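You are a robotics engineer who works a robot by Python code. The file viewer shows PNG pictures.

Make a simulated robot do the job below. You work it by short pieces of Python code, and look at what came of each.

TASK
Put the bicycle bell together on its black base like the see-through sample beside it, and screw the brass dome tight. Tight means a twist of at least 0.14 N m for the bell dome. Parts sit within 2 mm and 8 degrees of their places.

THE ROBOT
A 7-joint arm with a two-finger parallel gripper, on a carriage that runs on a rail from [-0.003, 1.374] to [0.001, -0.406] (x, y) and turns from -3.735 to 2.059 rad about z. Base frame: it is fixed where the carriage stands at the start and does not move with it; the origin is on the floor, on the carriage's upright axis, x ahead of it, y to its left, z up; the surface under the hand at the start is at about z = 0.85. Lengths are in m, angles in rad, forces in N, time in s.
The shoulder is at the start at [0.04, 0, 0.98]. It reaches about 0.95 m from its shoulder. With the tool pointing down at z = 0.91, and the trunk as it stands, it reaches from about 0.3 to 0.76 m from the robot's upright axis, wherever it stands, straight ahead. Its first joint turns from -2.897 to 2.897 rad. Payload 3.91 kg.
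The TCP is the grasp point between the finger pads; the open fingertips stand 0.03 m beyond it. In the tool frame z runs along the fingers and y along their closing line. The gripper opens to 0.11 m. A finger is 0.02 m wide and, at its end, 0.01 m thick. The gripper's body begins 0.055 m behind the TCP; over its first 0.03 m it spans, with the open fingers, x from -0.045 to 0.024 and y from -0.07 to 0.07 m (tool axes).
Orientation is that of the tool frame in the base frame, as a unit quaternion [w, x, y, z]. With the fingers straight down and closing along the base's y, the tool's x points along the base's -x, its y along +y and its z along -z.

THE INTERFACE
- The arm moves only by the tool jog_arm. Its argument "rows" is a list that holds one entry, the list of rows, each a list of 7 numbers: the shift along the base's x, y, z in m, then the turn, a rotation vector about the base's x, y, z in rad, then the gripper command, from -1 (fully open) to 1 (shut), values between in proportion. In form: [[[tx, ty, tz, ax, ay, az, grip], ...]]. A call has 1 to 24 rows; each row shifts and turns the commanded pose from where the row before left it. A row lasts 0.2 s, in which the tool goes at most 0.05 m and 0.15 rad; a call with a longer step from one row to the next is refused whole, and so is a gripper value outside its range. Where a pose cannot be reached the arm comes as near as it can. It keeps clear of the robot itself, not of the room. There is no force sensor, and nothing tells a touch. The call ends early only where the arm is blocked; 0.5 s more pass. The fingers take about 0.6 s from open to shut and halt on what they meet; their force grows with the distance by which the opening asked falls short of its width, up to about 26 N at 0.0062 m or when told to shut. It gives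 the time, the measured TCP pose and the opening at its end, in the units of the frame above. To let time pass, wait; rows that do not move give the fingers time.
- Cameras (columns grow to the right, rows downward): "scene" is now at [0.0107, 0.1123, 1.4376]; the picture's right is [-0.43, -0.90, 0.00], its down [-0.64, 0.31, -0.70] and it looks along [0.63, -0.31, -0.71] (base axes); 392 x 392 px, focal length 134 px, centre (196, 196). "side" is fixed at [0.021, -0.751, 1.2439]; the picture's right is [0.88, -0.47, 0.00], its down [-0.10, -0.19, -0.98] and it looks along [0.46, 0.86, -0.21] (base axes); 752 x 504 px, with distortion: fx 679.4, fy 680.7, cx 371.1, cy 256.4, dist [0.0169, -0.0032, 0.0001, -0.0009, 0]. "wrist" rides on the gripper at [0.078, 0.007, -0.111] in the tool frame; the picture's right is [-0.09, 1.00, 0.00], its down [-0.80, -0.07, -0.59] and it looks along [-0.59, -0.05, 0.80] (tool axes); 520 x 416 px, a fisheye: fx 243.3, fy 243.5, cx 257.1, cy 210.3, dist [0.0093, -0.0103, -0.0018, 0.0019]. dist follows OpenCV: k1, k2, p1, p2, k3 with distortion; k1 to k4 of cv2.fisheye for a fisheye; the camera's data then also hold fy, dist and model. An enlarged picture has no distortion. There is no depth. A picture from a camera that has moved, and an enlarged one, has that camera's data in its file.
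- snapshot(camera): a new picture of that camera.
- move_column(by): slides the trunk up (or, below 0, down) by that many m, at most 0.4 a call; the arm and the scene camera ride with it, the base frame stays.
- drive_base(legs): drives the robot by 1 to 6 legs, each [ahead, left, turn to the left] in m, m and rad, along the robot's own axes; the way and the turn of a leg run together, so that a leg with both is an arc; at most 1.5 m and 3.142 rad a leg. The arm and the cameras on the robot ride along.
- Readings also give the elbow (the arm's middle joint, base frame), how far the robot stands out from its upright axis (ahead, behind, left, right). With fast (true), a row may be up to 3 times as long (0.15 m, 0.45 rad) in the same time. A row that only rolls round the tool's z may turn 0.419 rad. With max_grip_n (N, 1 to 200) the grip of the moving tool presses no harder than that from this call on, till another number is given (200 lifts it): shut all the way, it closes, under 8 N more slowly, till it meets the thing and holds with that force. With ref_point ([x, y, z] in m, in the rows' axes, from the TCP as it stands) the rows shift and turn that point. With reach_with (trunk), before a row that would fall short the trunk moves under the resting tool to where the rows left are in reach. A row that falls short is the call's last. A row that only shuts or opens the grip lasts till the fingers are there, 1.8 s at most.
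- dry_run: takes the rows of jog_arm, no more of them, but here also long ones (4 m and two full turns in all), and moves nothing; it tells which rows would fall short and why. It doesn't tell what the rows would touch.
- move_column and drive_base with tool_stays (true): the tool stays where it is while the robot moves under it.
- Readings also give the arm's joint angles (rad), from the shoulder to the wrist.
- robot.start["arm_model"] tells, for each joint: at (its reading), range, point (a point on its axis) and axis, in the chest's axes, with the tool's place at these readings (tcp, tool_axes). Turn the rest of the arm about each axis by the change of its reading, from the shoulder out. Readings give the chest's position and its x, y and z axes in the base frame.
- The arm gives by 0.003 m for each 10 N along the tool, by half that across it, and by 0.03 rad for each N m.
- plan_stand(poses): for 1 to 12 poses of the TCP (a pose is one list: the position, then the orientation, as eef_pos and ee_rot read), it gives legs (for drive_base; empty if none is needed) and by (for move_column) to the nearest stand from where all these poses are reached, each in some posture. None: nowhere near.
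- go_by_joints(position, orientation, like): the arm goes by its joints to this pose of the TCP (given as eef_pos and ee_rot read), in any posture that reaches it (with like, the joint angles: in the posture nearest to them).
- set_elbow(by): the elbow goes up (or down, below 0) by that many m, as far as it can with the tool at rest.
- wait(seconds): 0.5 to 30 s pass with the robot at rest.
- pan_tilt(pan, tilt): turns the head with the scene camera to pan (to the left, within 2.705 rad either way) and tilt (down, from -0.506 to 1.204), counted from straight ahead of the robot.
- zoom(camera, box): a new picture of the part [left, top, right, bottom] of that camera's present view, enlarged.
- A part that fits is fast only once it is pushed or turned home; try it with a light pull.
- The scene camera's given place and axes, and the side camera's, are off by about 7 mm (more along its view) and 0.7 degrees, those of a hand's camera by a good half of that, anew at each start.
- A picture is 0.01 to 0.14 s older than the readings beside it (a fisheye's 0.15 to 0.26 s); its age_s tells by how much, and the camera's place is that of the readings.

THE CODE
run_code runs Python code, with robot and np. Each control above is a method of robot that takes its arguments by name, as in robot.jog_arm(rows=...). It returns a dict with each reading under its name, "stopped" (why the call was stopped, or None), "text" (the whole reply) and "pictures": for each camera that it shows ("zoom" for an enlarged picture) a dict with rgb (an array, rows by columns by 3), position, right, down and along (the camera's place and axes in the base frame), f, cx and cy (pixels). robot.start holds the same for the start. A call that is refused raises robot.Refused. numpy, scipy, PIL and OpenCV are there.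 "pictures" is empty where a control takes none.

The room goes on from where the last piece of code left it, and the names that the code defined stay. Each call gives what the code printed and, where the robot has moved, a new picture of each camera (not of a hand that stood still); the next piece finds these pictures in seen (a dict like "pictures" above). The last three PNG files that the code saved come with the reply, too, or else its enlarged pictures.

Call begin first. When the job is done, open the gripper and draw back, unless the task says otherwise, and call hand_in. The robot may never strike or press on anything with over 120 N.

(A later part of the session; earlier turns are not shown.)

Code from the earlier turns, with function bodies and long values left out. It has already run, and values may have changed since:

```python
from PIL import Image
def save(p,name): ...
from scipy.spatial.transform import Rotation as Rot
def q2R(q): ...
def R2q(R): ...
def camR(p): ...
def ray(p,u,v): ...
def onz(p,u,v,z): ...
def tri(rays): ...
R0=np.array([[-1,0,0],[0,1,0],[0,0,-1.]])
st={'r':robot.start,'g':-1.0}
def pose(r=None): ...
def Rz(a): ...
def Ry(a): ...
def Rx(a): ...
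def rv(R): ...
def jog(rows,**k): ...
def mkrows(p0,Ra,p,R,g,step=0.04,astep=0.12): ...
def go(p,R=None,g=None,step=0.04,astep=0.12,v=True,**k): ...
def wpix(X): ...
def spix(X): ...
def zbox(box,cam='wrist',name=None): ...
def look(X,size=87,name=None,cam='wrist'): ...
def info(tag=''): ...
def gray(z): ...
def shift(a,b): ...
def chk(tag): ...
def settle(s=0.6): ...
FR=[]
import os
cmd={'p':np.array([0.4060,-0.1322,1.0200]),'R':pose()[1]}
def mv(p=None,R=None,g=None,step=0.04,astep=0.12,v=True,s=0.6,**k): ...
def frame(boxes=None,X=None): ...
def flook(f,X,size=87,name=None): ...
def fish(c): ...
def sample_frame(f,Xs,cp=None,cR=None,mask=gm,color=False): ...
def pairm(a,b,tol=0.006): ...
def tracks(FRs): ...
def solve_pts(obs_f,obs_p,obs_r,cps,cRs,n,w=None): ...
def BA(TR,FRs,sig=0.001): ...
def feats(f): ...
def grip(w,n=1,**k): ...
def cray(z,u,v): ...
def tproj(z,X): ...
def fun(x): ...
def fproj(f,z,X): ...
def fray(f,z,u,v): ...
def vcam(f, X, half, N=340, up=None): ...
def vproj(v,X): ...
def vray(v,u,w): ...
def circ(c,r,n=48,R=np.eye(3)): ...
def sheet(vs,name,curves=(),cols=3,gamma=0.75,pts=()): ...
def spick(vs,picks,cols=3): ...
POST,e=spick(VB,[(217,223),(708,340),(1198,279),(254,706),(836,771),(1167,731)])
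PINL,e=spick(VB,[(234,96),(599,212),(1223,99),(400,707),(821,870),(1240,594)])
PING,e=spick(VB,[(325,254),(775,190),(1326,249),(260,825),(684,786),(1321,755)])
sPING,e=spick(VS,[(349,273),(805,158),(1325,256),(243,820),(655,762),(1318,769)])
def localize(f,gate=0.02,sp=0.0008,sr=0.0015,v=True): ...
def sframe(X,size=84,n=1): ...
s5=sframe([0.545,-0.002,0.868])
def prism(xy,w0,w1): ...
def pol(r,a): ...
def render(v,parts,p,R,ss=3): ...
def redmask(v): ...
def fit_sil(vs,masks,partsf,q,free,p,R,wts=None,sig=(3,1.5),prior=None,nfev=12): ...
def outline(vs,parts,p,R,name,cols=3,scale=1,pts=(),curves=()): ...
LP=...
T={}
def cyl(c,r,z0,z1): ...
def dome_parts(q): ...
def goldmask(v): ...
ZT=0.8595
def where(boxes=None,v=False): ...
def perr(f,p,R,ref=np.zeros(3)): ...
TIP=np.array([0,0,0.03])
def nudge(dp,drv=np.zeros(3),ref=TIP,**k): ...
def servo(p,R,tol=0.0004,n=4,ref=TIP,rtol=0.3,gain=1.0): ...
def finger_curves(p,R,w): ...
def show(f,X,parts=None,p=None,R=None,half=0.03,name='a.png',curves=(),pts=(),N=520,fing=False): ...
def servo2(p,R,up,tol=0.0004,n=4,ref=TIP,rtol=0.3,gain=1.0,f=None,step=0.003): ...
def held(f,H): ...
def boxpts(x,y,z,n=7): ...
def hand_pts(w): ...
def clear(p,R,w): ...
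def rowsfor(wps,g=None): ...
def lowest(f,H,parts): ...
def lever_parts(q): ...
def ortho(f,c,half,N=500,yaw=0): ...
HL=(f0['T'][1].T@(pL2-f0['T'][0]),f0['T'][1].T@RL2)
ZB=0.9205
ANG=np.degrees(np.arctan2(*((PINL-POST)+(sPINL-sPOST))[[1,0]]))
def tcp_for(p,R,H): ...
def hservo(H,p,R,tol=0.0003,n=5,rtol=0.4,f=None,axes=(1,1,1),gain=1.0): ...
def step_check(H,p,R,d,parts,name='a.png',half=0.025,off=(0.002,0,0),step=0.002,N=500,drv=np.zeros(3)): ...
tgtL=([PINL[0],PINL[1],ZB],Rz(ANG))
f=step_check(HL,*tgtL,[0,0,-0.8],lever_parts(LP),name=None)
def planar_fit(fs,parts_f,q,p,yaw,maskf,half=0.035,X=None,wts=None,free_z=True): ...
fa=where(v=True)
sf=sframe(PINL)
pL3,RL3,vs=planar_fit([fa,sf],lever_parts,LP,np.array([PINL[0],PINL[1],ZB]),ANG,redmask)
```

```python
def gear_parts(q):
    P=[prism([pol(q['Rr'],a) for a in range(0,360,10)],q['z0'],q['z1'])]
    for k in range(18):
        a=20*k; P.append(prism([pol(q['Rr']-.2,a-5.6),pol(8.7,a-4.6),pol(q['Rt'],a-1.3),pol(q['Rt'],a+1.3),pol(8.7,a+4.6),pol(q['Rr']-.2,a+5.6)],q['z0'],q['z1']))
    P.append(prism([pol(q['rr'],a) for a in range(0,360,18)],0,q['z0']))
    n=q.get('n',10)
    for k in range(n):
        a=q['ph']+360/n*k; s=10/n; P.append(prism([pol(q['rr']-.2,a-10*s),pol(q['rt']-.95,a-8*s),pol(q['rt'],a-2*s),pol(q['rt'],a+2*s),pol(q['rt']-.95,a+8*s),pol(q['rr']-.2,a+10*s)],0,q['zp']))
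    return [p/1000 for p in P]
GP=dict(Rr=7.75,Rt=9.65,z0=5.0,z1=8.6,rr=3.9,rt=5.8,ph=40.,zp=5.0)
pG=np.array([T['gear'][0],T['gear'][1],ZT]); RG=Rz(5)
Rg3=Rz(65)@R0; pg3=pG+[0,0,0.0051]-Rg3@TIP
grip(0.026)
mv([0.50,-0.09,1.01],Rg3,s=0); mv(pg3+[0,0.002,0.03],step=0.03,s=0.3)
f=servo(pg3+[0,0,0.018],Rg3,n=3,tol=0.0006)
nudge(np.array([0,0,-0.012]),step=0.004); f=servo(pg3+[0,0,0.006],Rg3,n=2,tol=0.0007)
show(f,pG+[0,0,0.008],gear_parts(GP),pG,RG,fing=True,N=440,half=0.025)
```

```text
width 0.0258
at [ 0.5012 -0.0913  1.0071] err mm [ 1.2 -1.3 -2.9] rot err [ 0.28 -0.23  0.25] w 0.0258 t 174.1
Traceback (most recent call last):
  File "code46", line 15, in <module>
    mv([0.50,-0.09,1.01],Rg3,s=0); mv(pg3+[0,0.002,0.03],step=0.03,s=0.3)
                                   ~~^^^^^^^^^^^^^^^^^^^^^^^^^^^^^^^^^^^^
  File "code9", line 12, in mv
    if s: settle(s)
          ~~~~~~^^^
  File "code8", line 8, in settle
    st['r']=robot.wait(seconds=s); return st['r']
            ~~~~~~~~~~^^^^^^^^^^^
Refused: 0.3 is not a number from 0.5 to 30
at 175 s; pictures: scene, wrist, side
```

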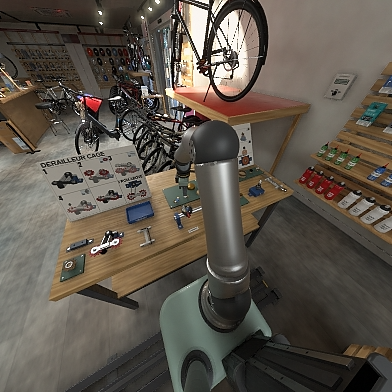

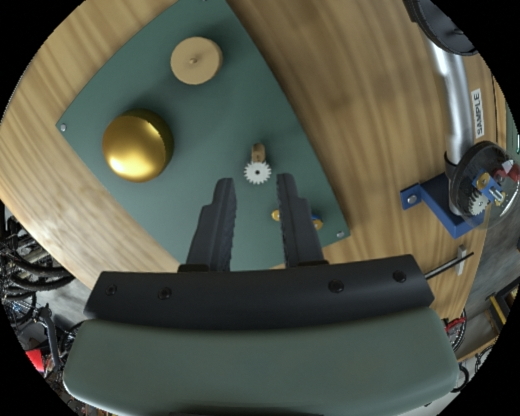

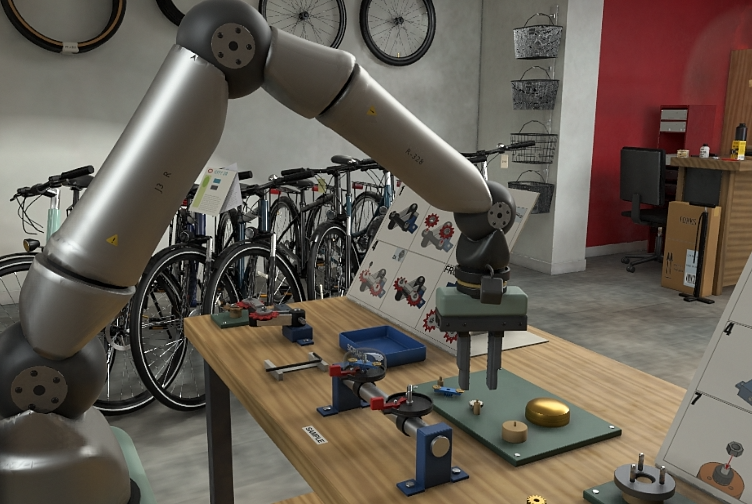

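```python
settle()
f=servo(pg3+[0,0,0.018],Rg3,n=3,tol=0.0006)
nudge(np.array([0,0,-0.012]),step=0.004); f=servo(pg3+[0,0,0.006],Rg3,n=2,tol=0.0007)
show(f,pG+[0,0,0.008],gear_parts(GP),pG,RG,fing=True,N=440,half=0.025)
```

```text
err mm [ 1.27 -0.5   6.62] deg [ 0.32 -0.26  0.17] inl 87 read-vis [-1.  -0.7 -0.3]
 err mm [0.39 0.67 1.21] deg [-0.11 -0.05 -0.35] inl 78 read-vis [-0.3 -1.1 -0.8]
 err mm [-0.1  -0.21  1.19] deg [-0.18 -0.04  0.15] inl 89 read-vis [-0.7  0.3 -0.2]
 err mm [-1.04  0.27  0.15] deg [-0.19 -0.03  0.15] inl 85 read-vis [ 0.6 -0.2  0. ]
 err mm [-0.32  1.09  0.89] deg [-0.13 -0.03  0.15] inl 42 read-vis [ 1.1 -0.  -0.1]
 err mm [-0.84 -0.33 -0.1 ] deg [-0.15  0.01  0.17] inl 42 read-vis [-0.2 -1.1 -1.5]
 err mm [ 0.36  0.19 -0.06] deg [-0.13 -0.04  0.16] inl 40 read-vis [ 0.   0.1 -0.2]
at 183 s; pictures: scene, wrist, side, a.png
```

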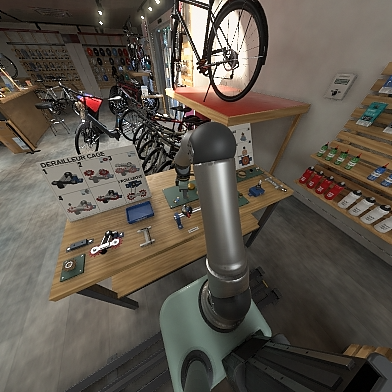

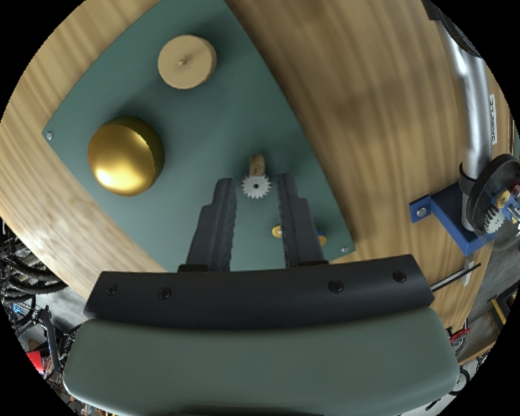

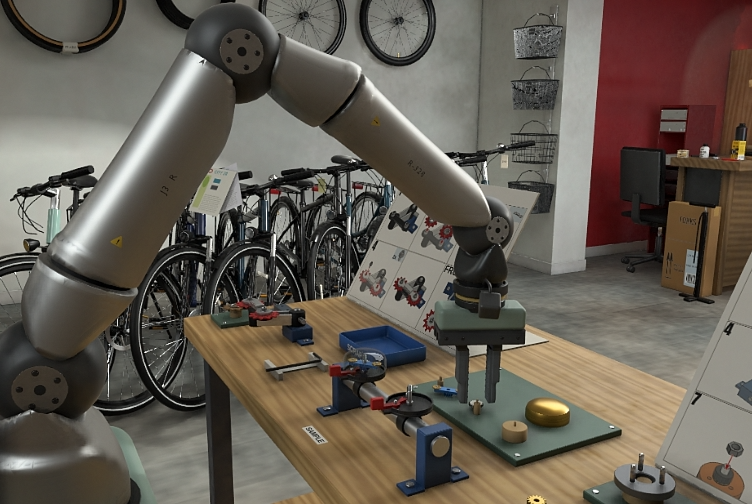

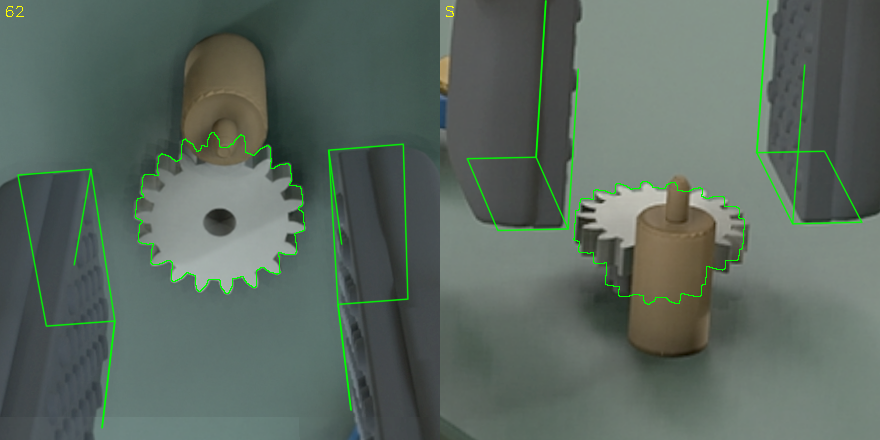

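```python
nudge(np.array([0,0,-0.0062]),step=0.003); f=servo(pg3,Rg3,n=4,tol=0.0006)
show(f,pG+[0,0,0.008],gear_parts(GP),pG,RG,fing=True,N=440,half=0.025)
```

```text
err mm [-0.17  0.46  0.3 ] deg [-0.1  -0.01  0.19] inl 7 read-vis [-0.7 -1.  -0.2]
at 185 s; pictures: scene, wrist, side, a.png
```

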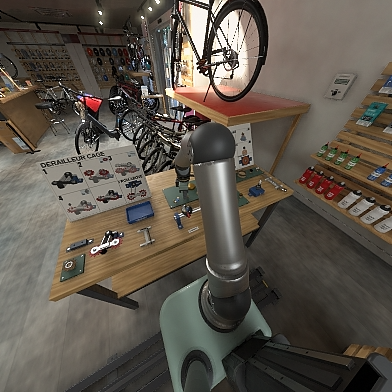

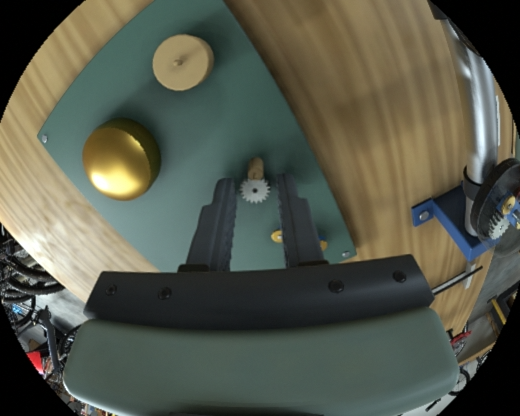

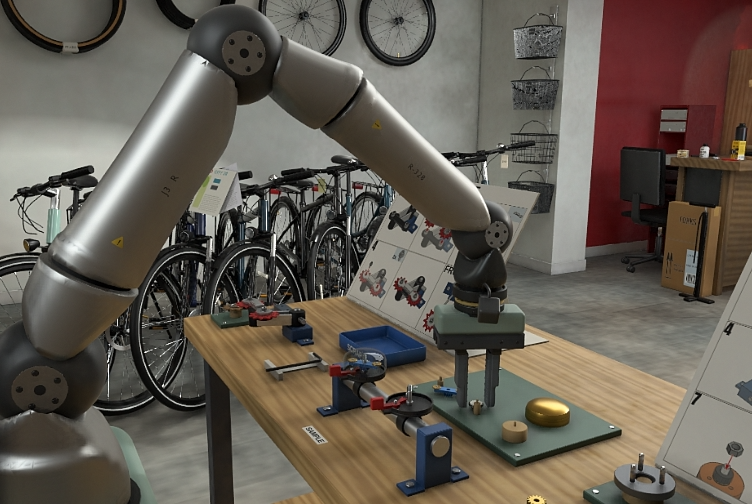

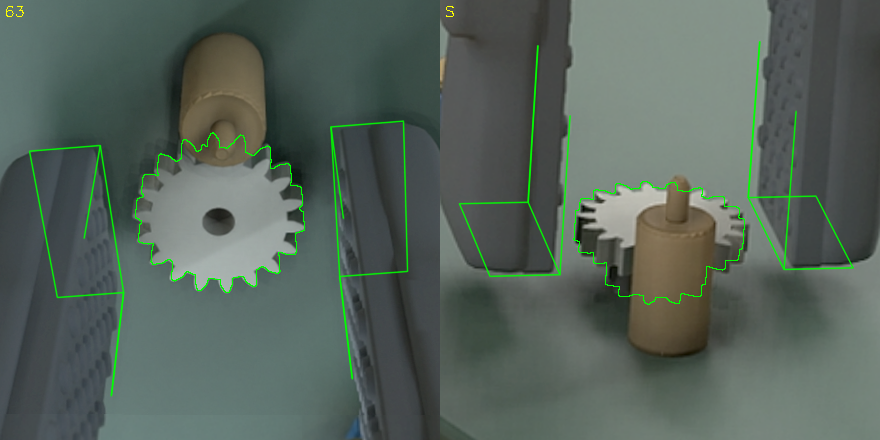

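```python
grip(0.0,max_grip_n=6); grip(0.0,max_grip_n=12)
HG=(f['T'][1].T@(pG-f['T'][0]),f['T'][1].T@RG); HG[0][1]=0; print(HG[0])
nudge(np.array([0.0005,0.0008,0.004]),step=0.002,s=0); nudge(np.array([0.002,0.003,0.02]),step=0.005,s=0)
mv(cmd['p']+[0,0,0.06],s=0)
mv([0.45,-0.12,1.01],Rz(65)@R0,s=0)
GF=[]
for yaw,tl in ((65,0),(60,-25),(35,-25)):
    mv([0.40,-0.14,1.02],Rz(yaw)@Ry(-tl)@R0); f=where(v=True); p_,R_=held(f,HG); flook(f,p_,60); f['side']=sframe(p_,84); GF.append(f)
vs=[vcam(f['side'],held(f,HG)[0]+[0,0,0.004],0.014,460) for f in GF]
sheet(vs,'a.png'); print(st['r']['width'])
```

```text
width 0.0189
width 0.0185
[0.0003 0.     0.0354]
at [ 0.5448 -0.0689  0.977 ] err mm [-0.6 -2.4 -3.6] rot err [ 0.01 -0.44 -0.08] w 0.0185 t 190.6
at [ 0.4485 -0.1205  1.0047] err mm [-1.5 -0.5 -5.3] rot err [ 0.12 -0.19  0.35] w 0.0185 t 191.6
at [ 0.3974 -0.1403  1.0169] err mm [-2.6 -0.3 -3.1] rot err [ 0.12 -0.19  0.35] w 0.0185 t 193.0
loc: n 118 inl 99 med mrad 0.19 corr mm [-0.8 -0.   0.2] deg [-0.01  0.04 -0.04]
at [ 0.3999 -0.1424  1.0175] err mm [-0.1 -2.4 -2.5] rot err [ 0.24 -0.32  0.09] w 0.0185 t 194.8
loc: n 127 inl 103 med mrad 0.21 corr mm [-1.1 -0.4 -0.4] deg [0.01 0.03 0.06]
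at [ 0.3999 -0.1424  1.0179] err mm [-0.1 -2.4 -2.1] rot err [ 0.17 -0.11  0.03] w 0.0185 t 196.6
loc: n 134 inl 107 med mrad 0.33 corr mm [-0.  -1.3  0.6] deg [-0.05  0.03 -0.06]
0.0185
at 197 s; pictures: scene, wrist, side, a.png
```

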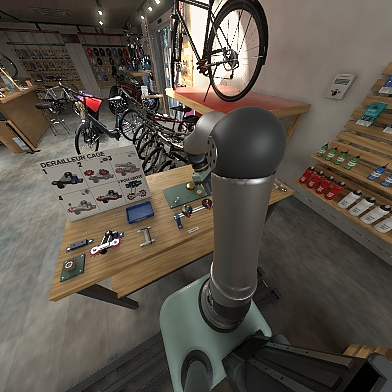

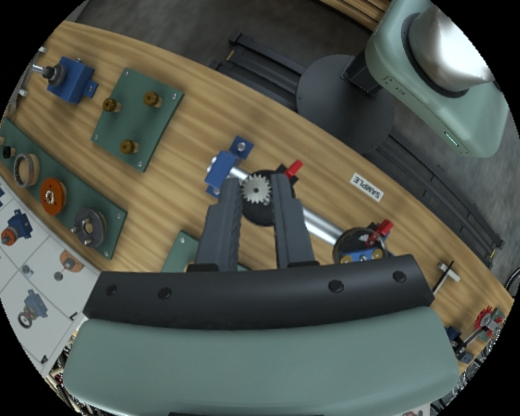

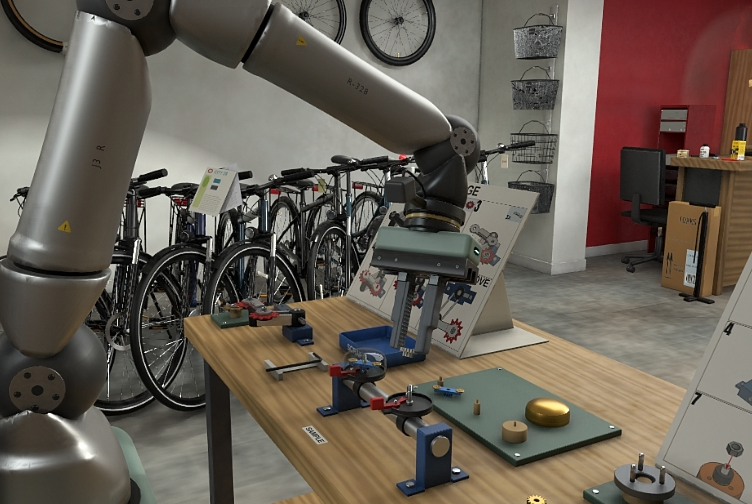

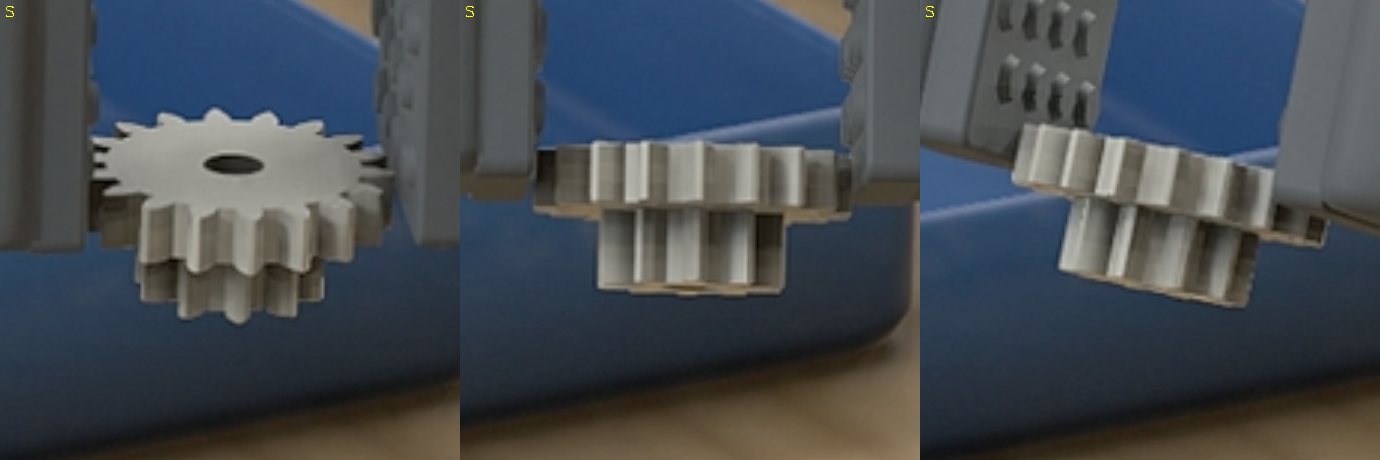

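```python
GP['ph']=24.
def wire(parts,p,R,top=True):
    out=[]
    for P_ in parts:
        n=len(P_)//2; Q=P_[n:] if top else P_[:n]; out.append(np.vstack([Q,Q[:1]])@R.T+p)
    return out
def gear_curves(p,R): 
    parts=gear_parts(GP); return wire(parts[1:19],p,R)+[circ(p+R@[0,0,0.0086],0.00185,R=R)]
def gear_check(H,fs,name='a.png'):
    ims=[]
    for k,f in enumerate(fs):
        p_,R_=held(f,H); c=p_+R_@[0,0,0.005]
        vs=[vcam(f['side'],c,0.013,450)] if k else [vcam(f,c,0.013,450),vcam(f['side'],c,0.013,450)]
        sheet(vs,'tmp.png',cols=len(vs),curves=gear_curves(p_,R_)+(wire(gear_parts(GP)[20:],p_,R_,False) if k<2 else []),gamma=1.0); ims.append(np.array(Image.open('tmp.png')))
    os.remove('tmp.png'); Image.fromarray(np.hstack(ims)).save(name)
gear_check(HG,GF[:2])
```

```text
at 197 s; pictures: a.png
```

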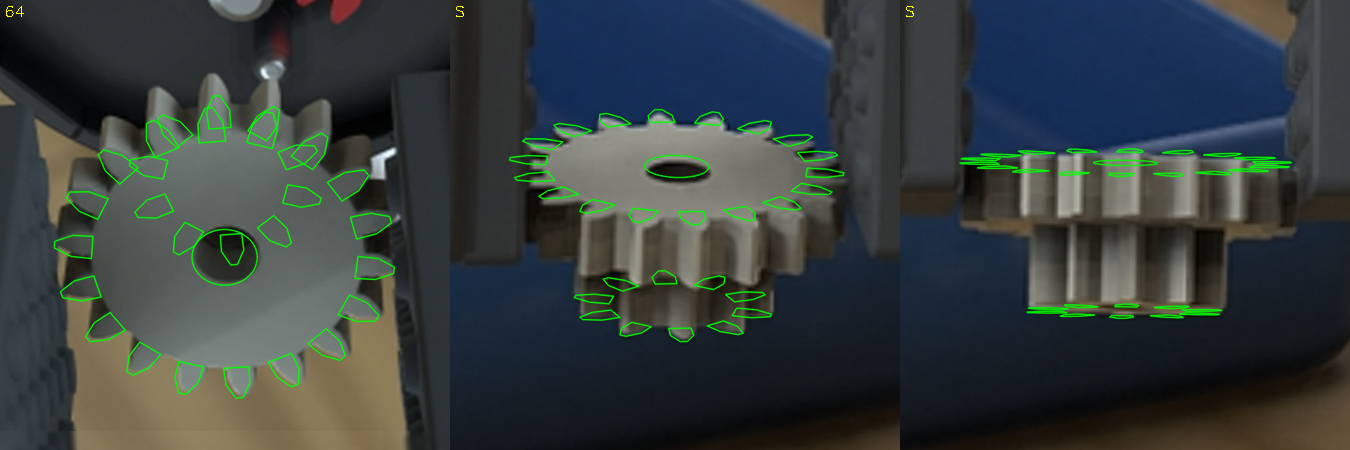

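```python
tgtG=([PING[0]+0.0001,PING[1],ZB],Rz(-16.4))
pt,Rt=tcp_for(*tgtG,HG); away=np.array([0.0012,0.0025,0])
cmd['p']=GF[-1]['T'][0].copy()
mv(pt+away+[0,0,0.04],Rt,step=0.015)
f=hservo(HG,np.array(tgtG[0])+away+[0,0,0.025],tgtG[1],tol=0.001,n=2,rtol=0.3)
nudge(np.array([0,0,-0.013]),step=0.004)
f=hservo(HG,np.array(tgtG[0])+[0,0,0.0113],tgtG[1],tol=0.0004,n=6,axes=(1,1,0.3),gain=0.8)
p_,R_=held(f,HG); show(f,p_+[0,0,0.0],N=520,half=0.02,pts=[POST,PING],curves=gear_curves(p_,R_))
```

```text
at [ 0.4073 -0.1199  0.9977] err mm [ 0.6 -1.7  1.8] rot err [ 0.07 -0.29 -0.1 ] w 0.0185 t 198.3
 err mm [ 0.96 -0.24 16.86] deg [ 0.12 -0.23 -0.03] inl 109 vis-cmd [ 0.8 -0.3  1.9]
 err mm [ 0.62  0.44 -0.91] deg [ 0.13 -0.25 -0.05] inl 104 vis-cmd [1.4 0.1 0.9]
 err mm [-0.68 -0.1  -0.85] deg [ 0.14 -0.24 -0.04] inl 100 vis-cmd [0.8 0.  0.1]
 err mm [1.01 3.39 0.27] deg [ 0.15 -0.24 -0.05] inl 91 vis-cmd [1.2 1.  0.5]
 err mm [ 1.4   0.46 -0.62] deg [ 0.14 -0.26 -0.03] inl 94 vis-cmd [ 2.4  0.8 -0.2]
 err mm [-0.8   0.43  0.4 ] deg [ 0.14 -0.24 -0.04] inl 97 vis-cmd [1.4 1.1 0.4]
 err mm [-0.3  -1.06  0.43] deg [ 0.14 -0.23 -0.05] inl 93 vis-cmd [ 1.2 -0.   0.7]
 err mm [0.28 0.42 0.4 ] deg [ 0.14 -0.25 -0.05] inl 101 vis-cmd [1.6 0.6 1. ]
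 err mm [-1.04 -0.02  0.4 ] deg [ 0.14 -0.26 -0.03] inl 90 vis-cmd [0.5 0.5 1.3]
 err mm [-0.2 -0.5 -0.6] deg [ 0.14 -0.26 -0.07] inl 89 vis-cmd [0.5 0.  0.7]
at 209 s; pictures: scene, wrist, side, a.png
```

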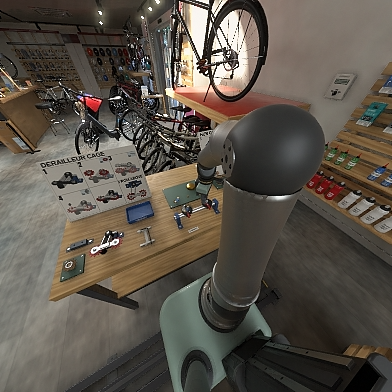

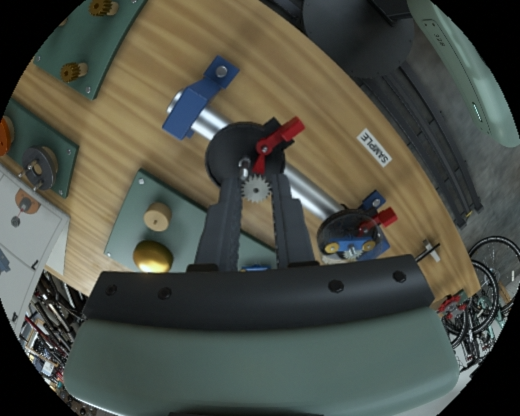

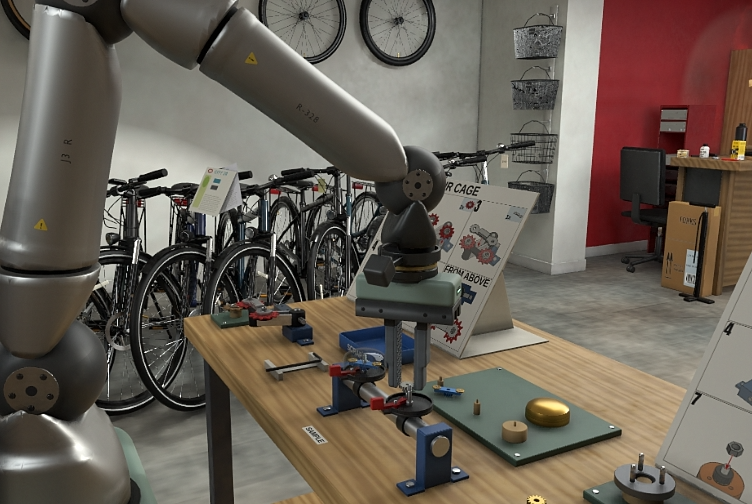

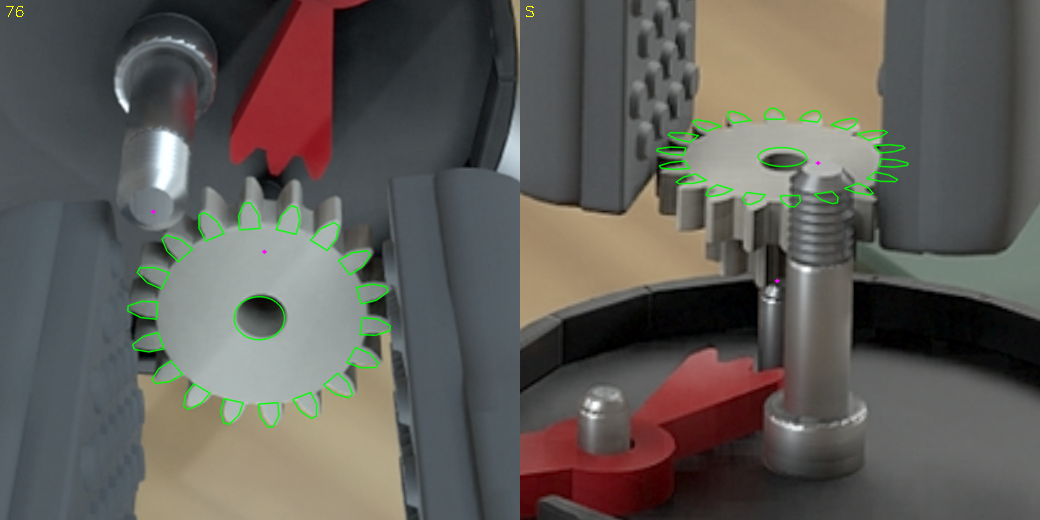

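```python
def gstep(d,name='a.png',drv=np.zeros(3)):
    f=step_check(HG,*tgtG,d,None,name=None,drv=drv); p_,R_=held(f,HG)
    if name: show(f,p_+[0,0,0.003],N=480,half=0.02,curves=gear_curves(p_,R_),name=name)
    return f
f=gstep([-0.1,0.2,-3.3])
```

```text
err mm [0.21 0.41 8.15] deg [ 0.14 -0.25 -0.04] inl 95 vis-cmd [1.  0.7 1.4] w 0.0185
at 211 s; pictures: scene, wrist, side, a.png
```

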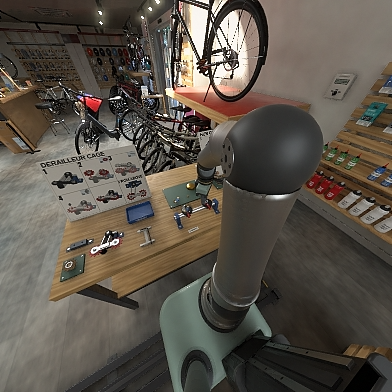

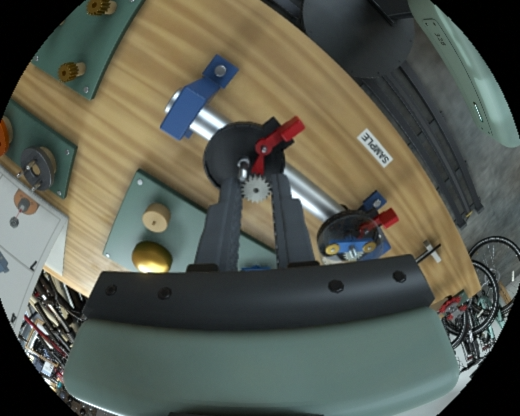

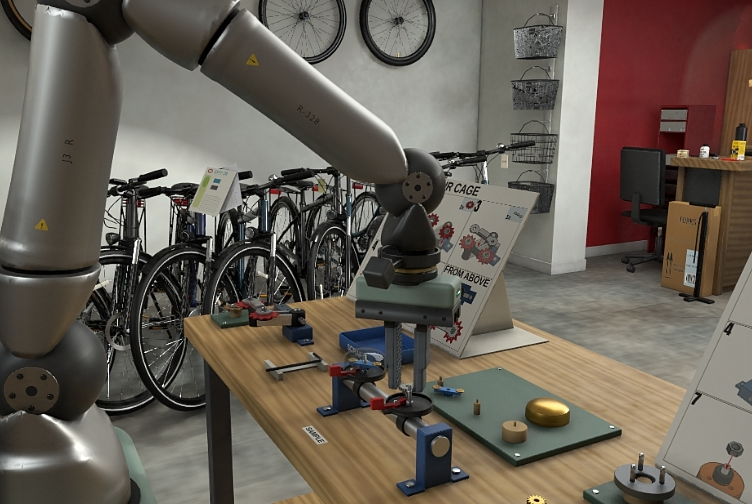

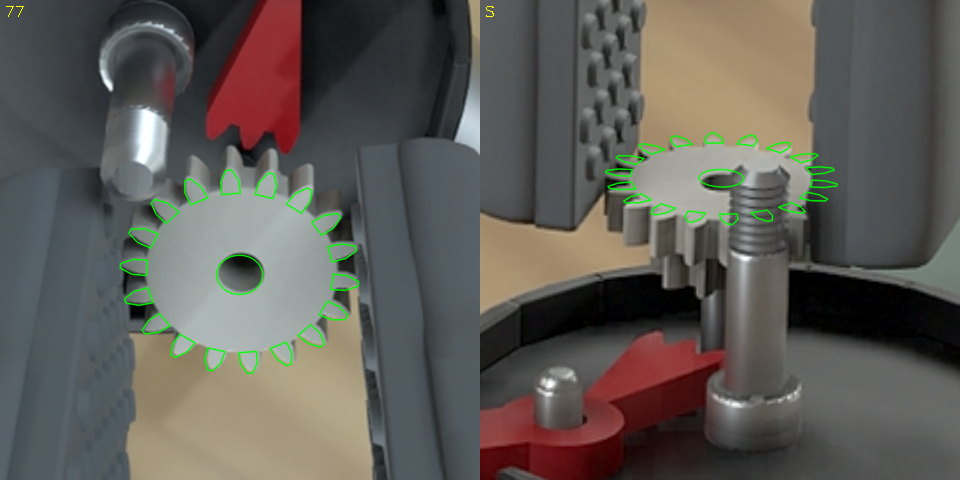

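```python
f=gstep([-0.15,-0.2,-2.0],name=None)
f=gstep([0,0,-2.0])
```

```text
err mm [-0.2  -0.57  5.8 ] deg [ 0.21 -0.29 -0.06] inl 101 vis-cmd [ 0.7 -0.1  1.1] w 0.0185
 err mm [ 0.17 -0.41  3.79] deg [ 0.13 -0.22 -0.04] inl 104 vis-cmd [1.1 0.1 1.1] w 0.0185
at 213 s; pictures: scene, wrist, side, a.png
```

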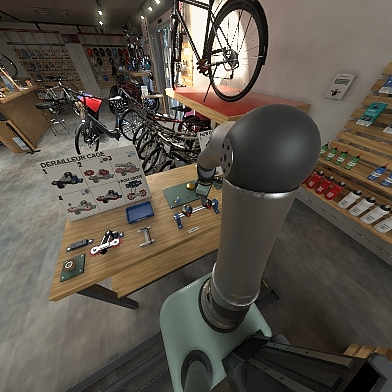

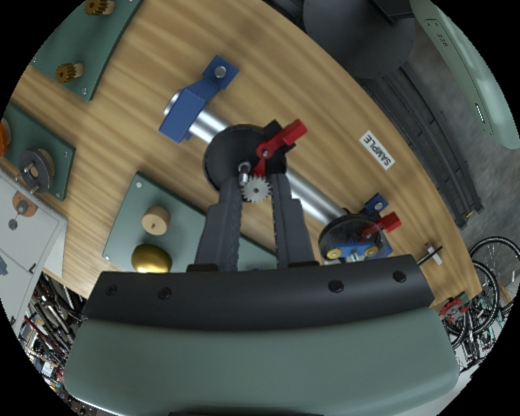

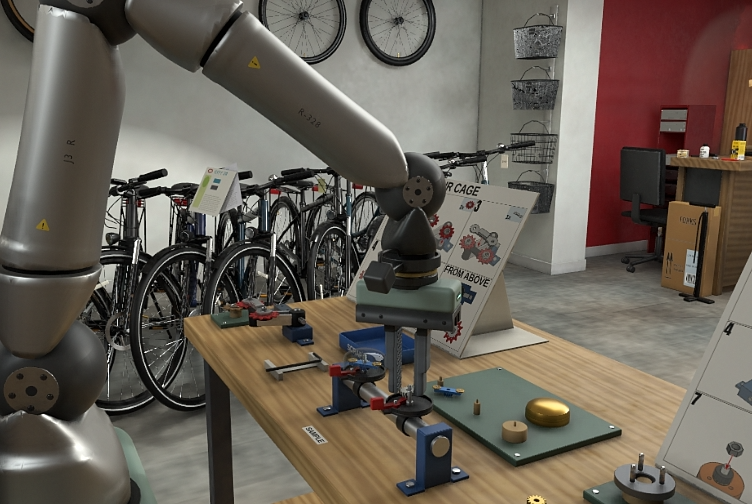

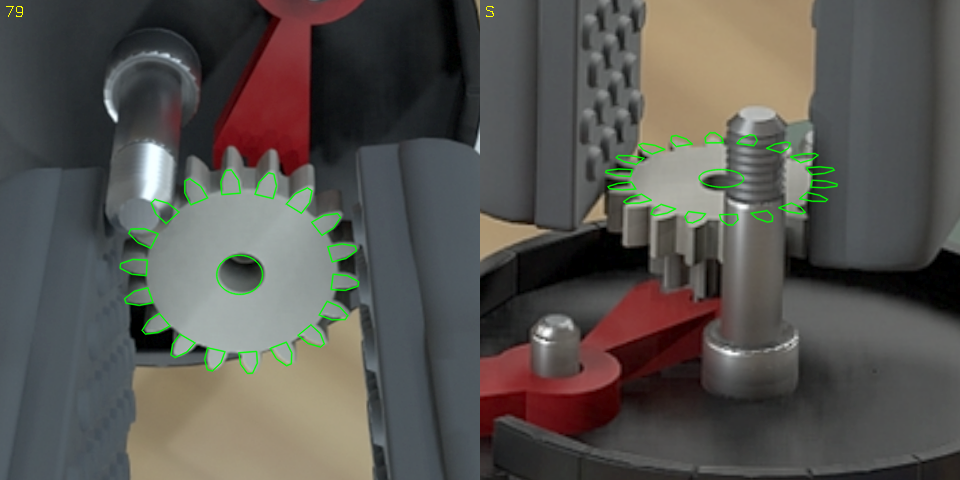

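```python
f=gstep([0,0.3,-1.8],name=None)
f=gstep([0,0,-1.8])
```

```text
err mm [ 0.18 -0.21  2.98] deg [ 0.06 -0.15 -0.06] inl 108 vis-cmd [1.2 0.1 2.1] w 0.0185
 err mm [0.2  0.05 0.85] deg [ 0.   -0.26 -0.05] inl 89 vis-cmd [1.1 0.4 1.7] w 0.0185
at 215 s; pictures: scene, wrist, side, a.png
```

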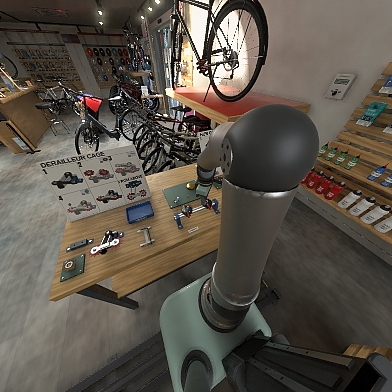

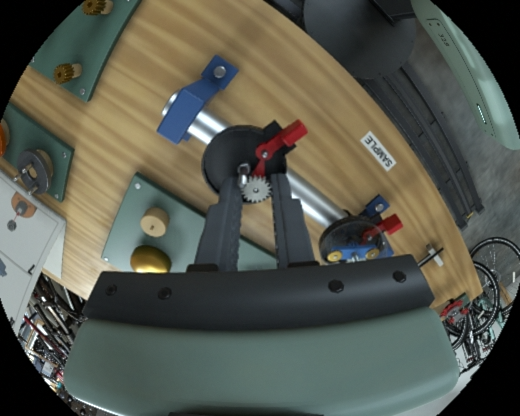

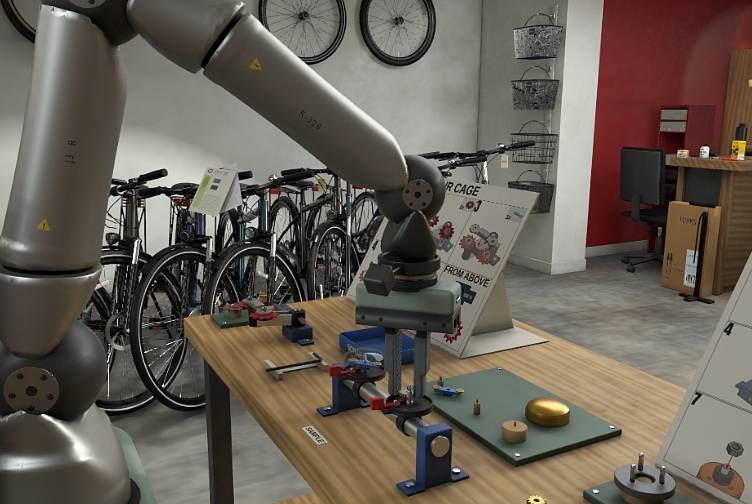

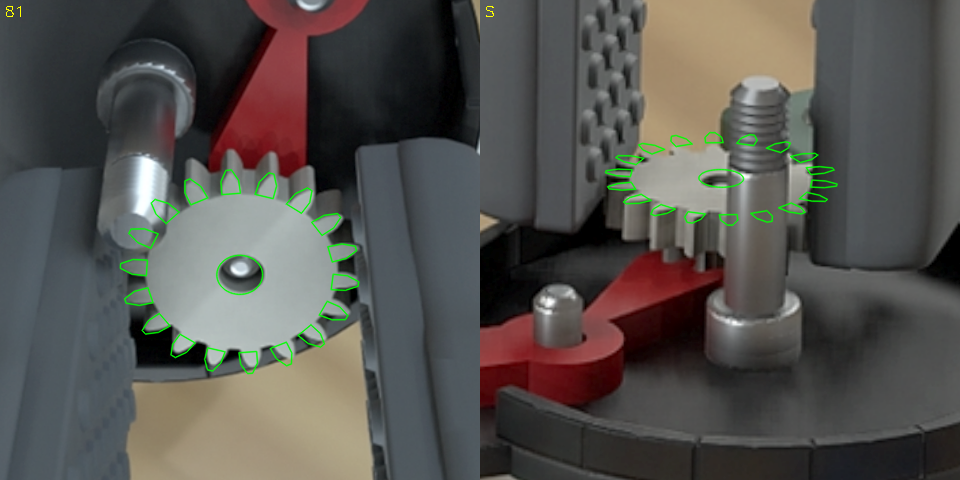

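```python
f=gstep([0,0,-0.9],name=None)
grip(0.0225); grip(0.026)
f=where(); pg_=np.array([PING[0],PING[1],ZB]); show(f,pg_+[0,0,0.003],N=480,half=0.02,curves=gear_curves(pg_,tgtG[1]))
```

```text
err mm [0.26 0.11 0.12] deg [-0.04 -0.19 -0.07] inl 92 vis-cmd [1.2 0.4 1.9] w 0.0186
width 0.0229
width 0.0257
at 219 s; pictures: scene, wrist, side, a.png
```

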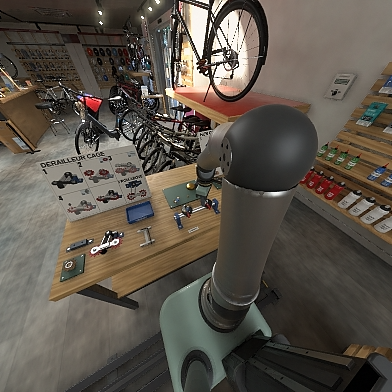

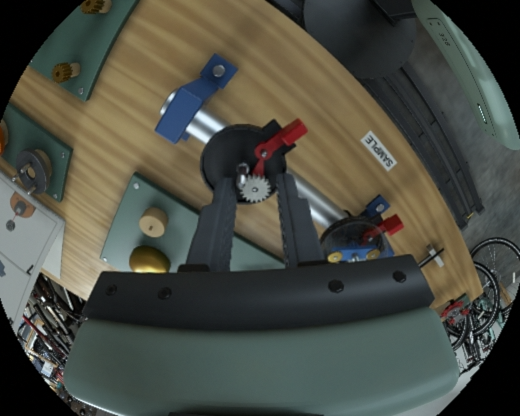

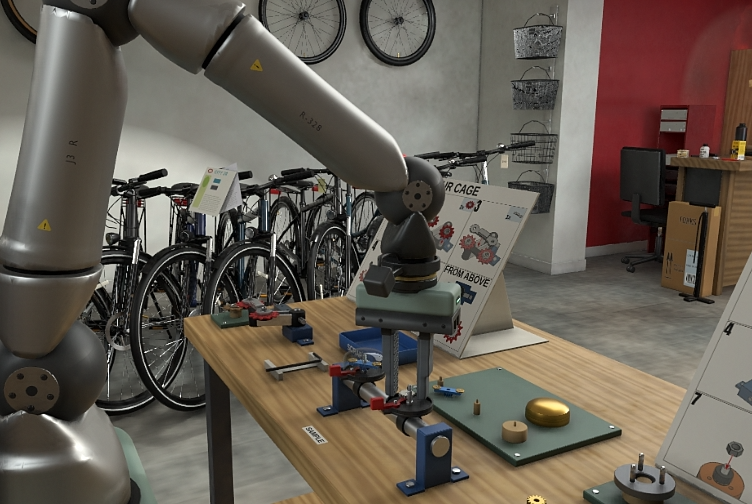

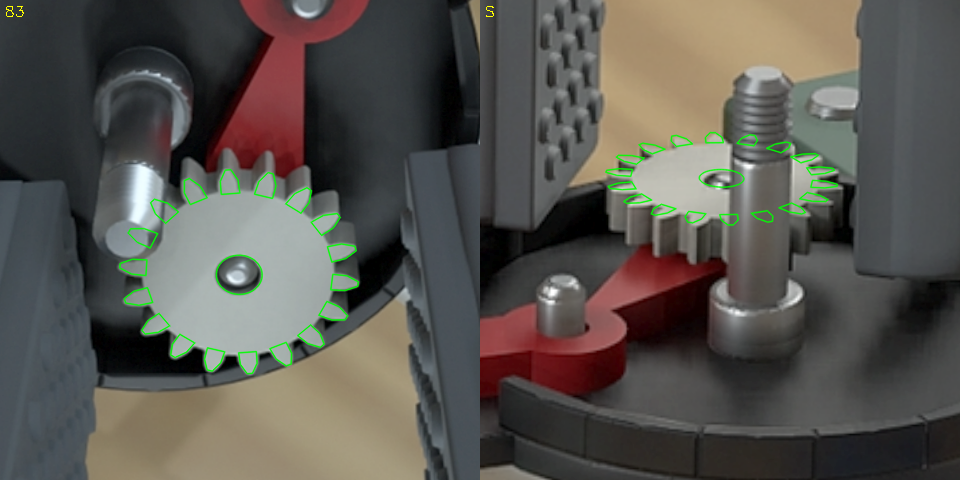

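```python
nudge(np.array([0.0005,0.001,0.025]),step=0.005,s=0); grip(0.05)
mv([0.425,-0.10,0.995],Rz(43)@R0); fa=where(v=True); flook(fa,PING,87)
def tooth_phase(f,c,r0,r1,n,amin=0,amax=360,sign=1,chan=None):
    a=np.radians(np.arange(amin,amax,0.5)); r=np.linspace(r0,r1,6)
    Xs=np.array(c)+np.stack([r[:,None]*np.cos(a),r[:,None]*np.sin(a),0*r[:,None]*a],-1)
    im,ok=sample_frame(f,Xs,mask=None); s=im.mean(0); s=s-s.mean()
    return (np.degrees(np.angle(sign*(s*np.exp(1j*n*a)).sum()))/n)%(360/n)
def rotor_parts(q):
    P=[prism([(-q['L'],-q['b']),(q['L'],-q['b']),(q['L'],q['b']),(-q['L'],q['b'])],q['z0'],q['z1'])]
    for s in (-1,1): P.append(prism([np.array(pol(q['rw'],a))+[s*16.5,0] for a in range(0,360,15)],q['z1'],q['z2']))
    P.append(prism([pol(q['rr'],a) for a in range(0,360,15)],0,q['z0']))
    for k in range(12):
        a=q['ph']+30*k; s=10/12; P.append(prism([pol(q['rr']-.2,a-10*s),pol(q['rt']-.95,a-8*s),pol(q['rt'],a-2*s),pol(q['rt'],a+2*s),pol(q['rt']-.95,a+8*s),pol(q['rr']-.2,a+10*s)],0,q['z0']))
    return [p/1000 for p in P]
RP=dict(L=20.,b=5.3,z0=4.8,z1=8.5,z2=10.2,rw=5.8,rr=4.8,rt=6.7,ph=0.)
pR=np.array([T['rot'][0],T['rot'][1],ZT]); RR=Rz(130.9)
def rotor_curves(p,R,teeth=True,q=None):
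    parts=rotor_parts(q or RP); return wire(parts[:3],p,R)+wire(parts[:1],p,R,False)+[circ(p+R@[0,0,0.0085],0.0027,R=R)]+(wire(parts[4:],p,R,False) if teeth else [])
gc=np.array([PING[0],PING[1],ZB+0.0085])
print('gear phase',tooth_phase(fa,gc,0.0084,0.0092,18,-40,140),'sample',tooth_phase(FR[1],[sPING[0],sPING[1],0.929],0.0084,0.0092,18,-60,160),'loose',tooth_phase(FR[6],T['gear'],0.0084,0.0092,18,200,380))
sheet([ortho(fa,gc,0.012,450)],'b.png',cols=1,curves=gear_curves(np.array([PING[0],PING[1],ZB]),tgtG[1]))
sheet([vcam(FR[2],pR+[0,0,.005],0.025,450),vcam(FR[13],pR+[0,0,.005],0.025,450),vcam(s5,pR+[0,0,.005],0.025,450)],'a.png',curves=rotor_curves(pR,RR))
```

```text
width 0.0499
at [ 0.4258 -0.0986  0.9941] err mm [ 0.8  1.4 -0.9] rot err [ 0.27 -0.38  0.18] w 0.0499 t 223.3
loc: n 150 inl 118 med mrad 0.32 corr mm [0.4 0.4 0.8] deg [-0.04  0.05 -0.07]
gear phase 4.652778713647083 sample 3.6596738494764645 loose 5.886507832549224
at 223 s; pictures: scene, wrist, side, b.png, a.png
```

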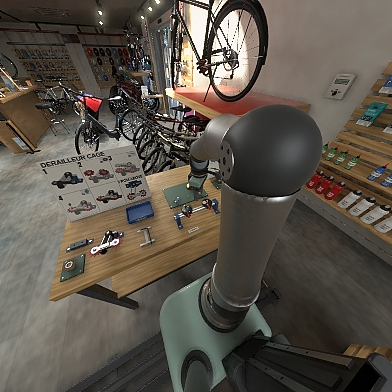

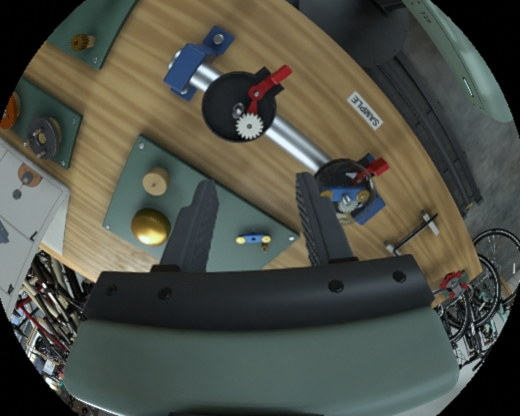

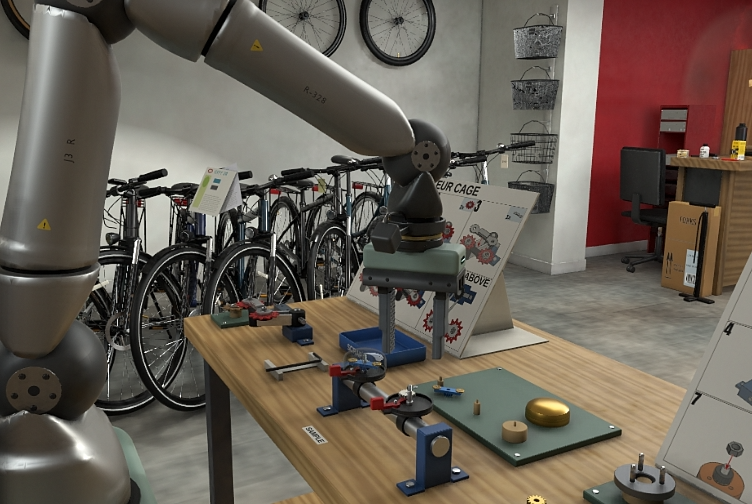

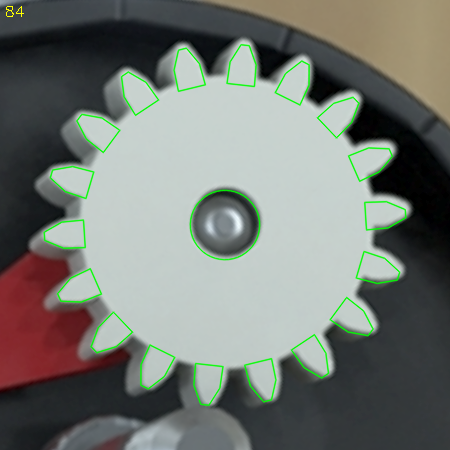

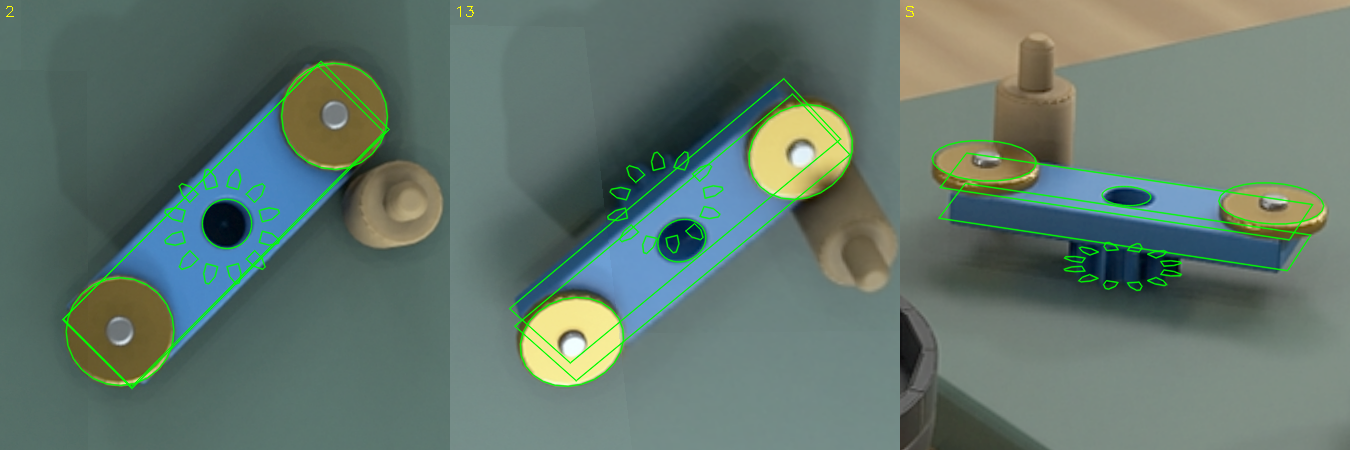

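```python
RP.update(L=18.7,b=5.7)
Rg4=Rz(130.9-180)@R0; pg4=pR+RR@[-0.003,0,0.0049]-Rg4@TIP
grip(0.018)
mv([0.51,-0.04,1.01],Rg4,s=0); mv(pg4+[0,0,0.035],step=0.03)
f=servo(pg4+[0,0,0.022],Rg4,n=2,tol=0.0008)
nudge(np.array([0,0,-0.015]),step=0.004); f=servo(pg4+[0,0,0.007],Rg4,n=2,tol=0.0008)
nudge(np.array([0,0,-0.0072]),step=0.003); f=servo(pg4,Rg4,n=3,tol=0.0006)
show(f,pR+[0,0,0.006],fing=True,N=480,half=0.028,curves=rotor_curves(pR,RR,False))
```

```text
width 0.0178
at [ 0.5117 -0.0407  1.0111] err mm [ 1.7 -0.7  1.1] rot err [-0.1   0.05 -0.19] w 0.0178 t 228.8
at [ 0.5387 -0.0173  0.9296] err mm [1.1 2.8 0.2] rot err [-0.26 -0.01 -0.03] w 0.0178 t 230.4
 err mm [ 1.52  0.97 13.51] deg [-0.11 -0.01  0.05] inl 85 read-vis [-0.4  1.8 -0.3]
 err mm [ 0.5  -1.21 -0.89] deg [-0.17 -0.02  0.04] inl 69 read-vis [-0.3  0.5 -0.4]
 err mm [-0.42 -0.76  1.15] deg [-0.16 -0.01  0.05] inl 76 read-vis [-0.6  1.2 -0.3]
 err mm [-0.7  -0.05  0.06] deg [-0.18 -0.05  0.05] inl 65 read-vis [ 0.  -1.  -0.7]
 err mm [-0.71 -0.08  0.8 ] deg [-0.15 -0.05  0.05] inl 47 read-vis [-0.4 -0.   0.5]
 err mm [-0.27  0.83 -0.07] deg [-0.19 -0.09  0.05] inl 46 read-vis [-0.1 -0.4  0.9]
 err mm [ 0.69  0.43 -0.09] deg [-0.2  -0.07  0.06] inl 50 read-vis [ 0.3 -0.  -0.4]
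 err mm [ 0.26 -0.48  0.95] deg [-0.17 -0.06  0.06] inl 52 read-vis [-0.3  0.5 -0.4]
at 239 s; pictures: scene, wrist, side, a.png
```

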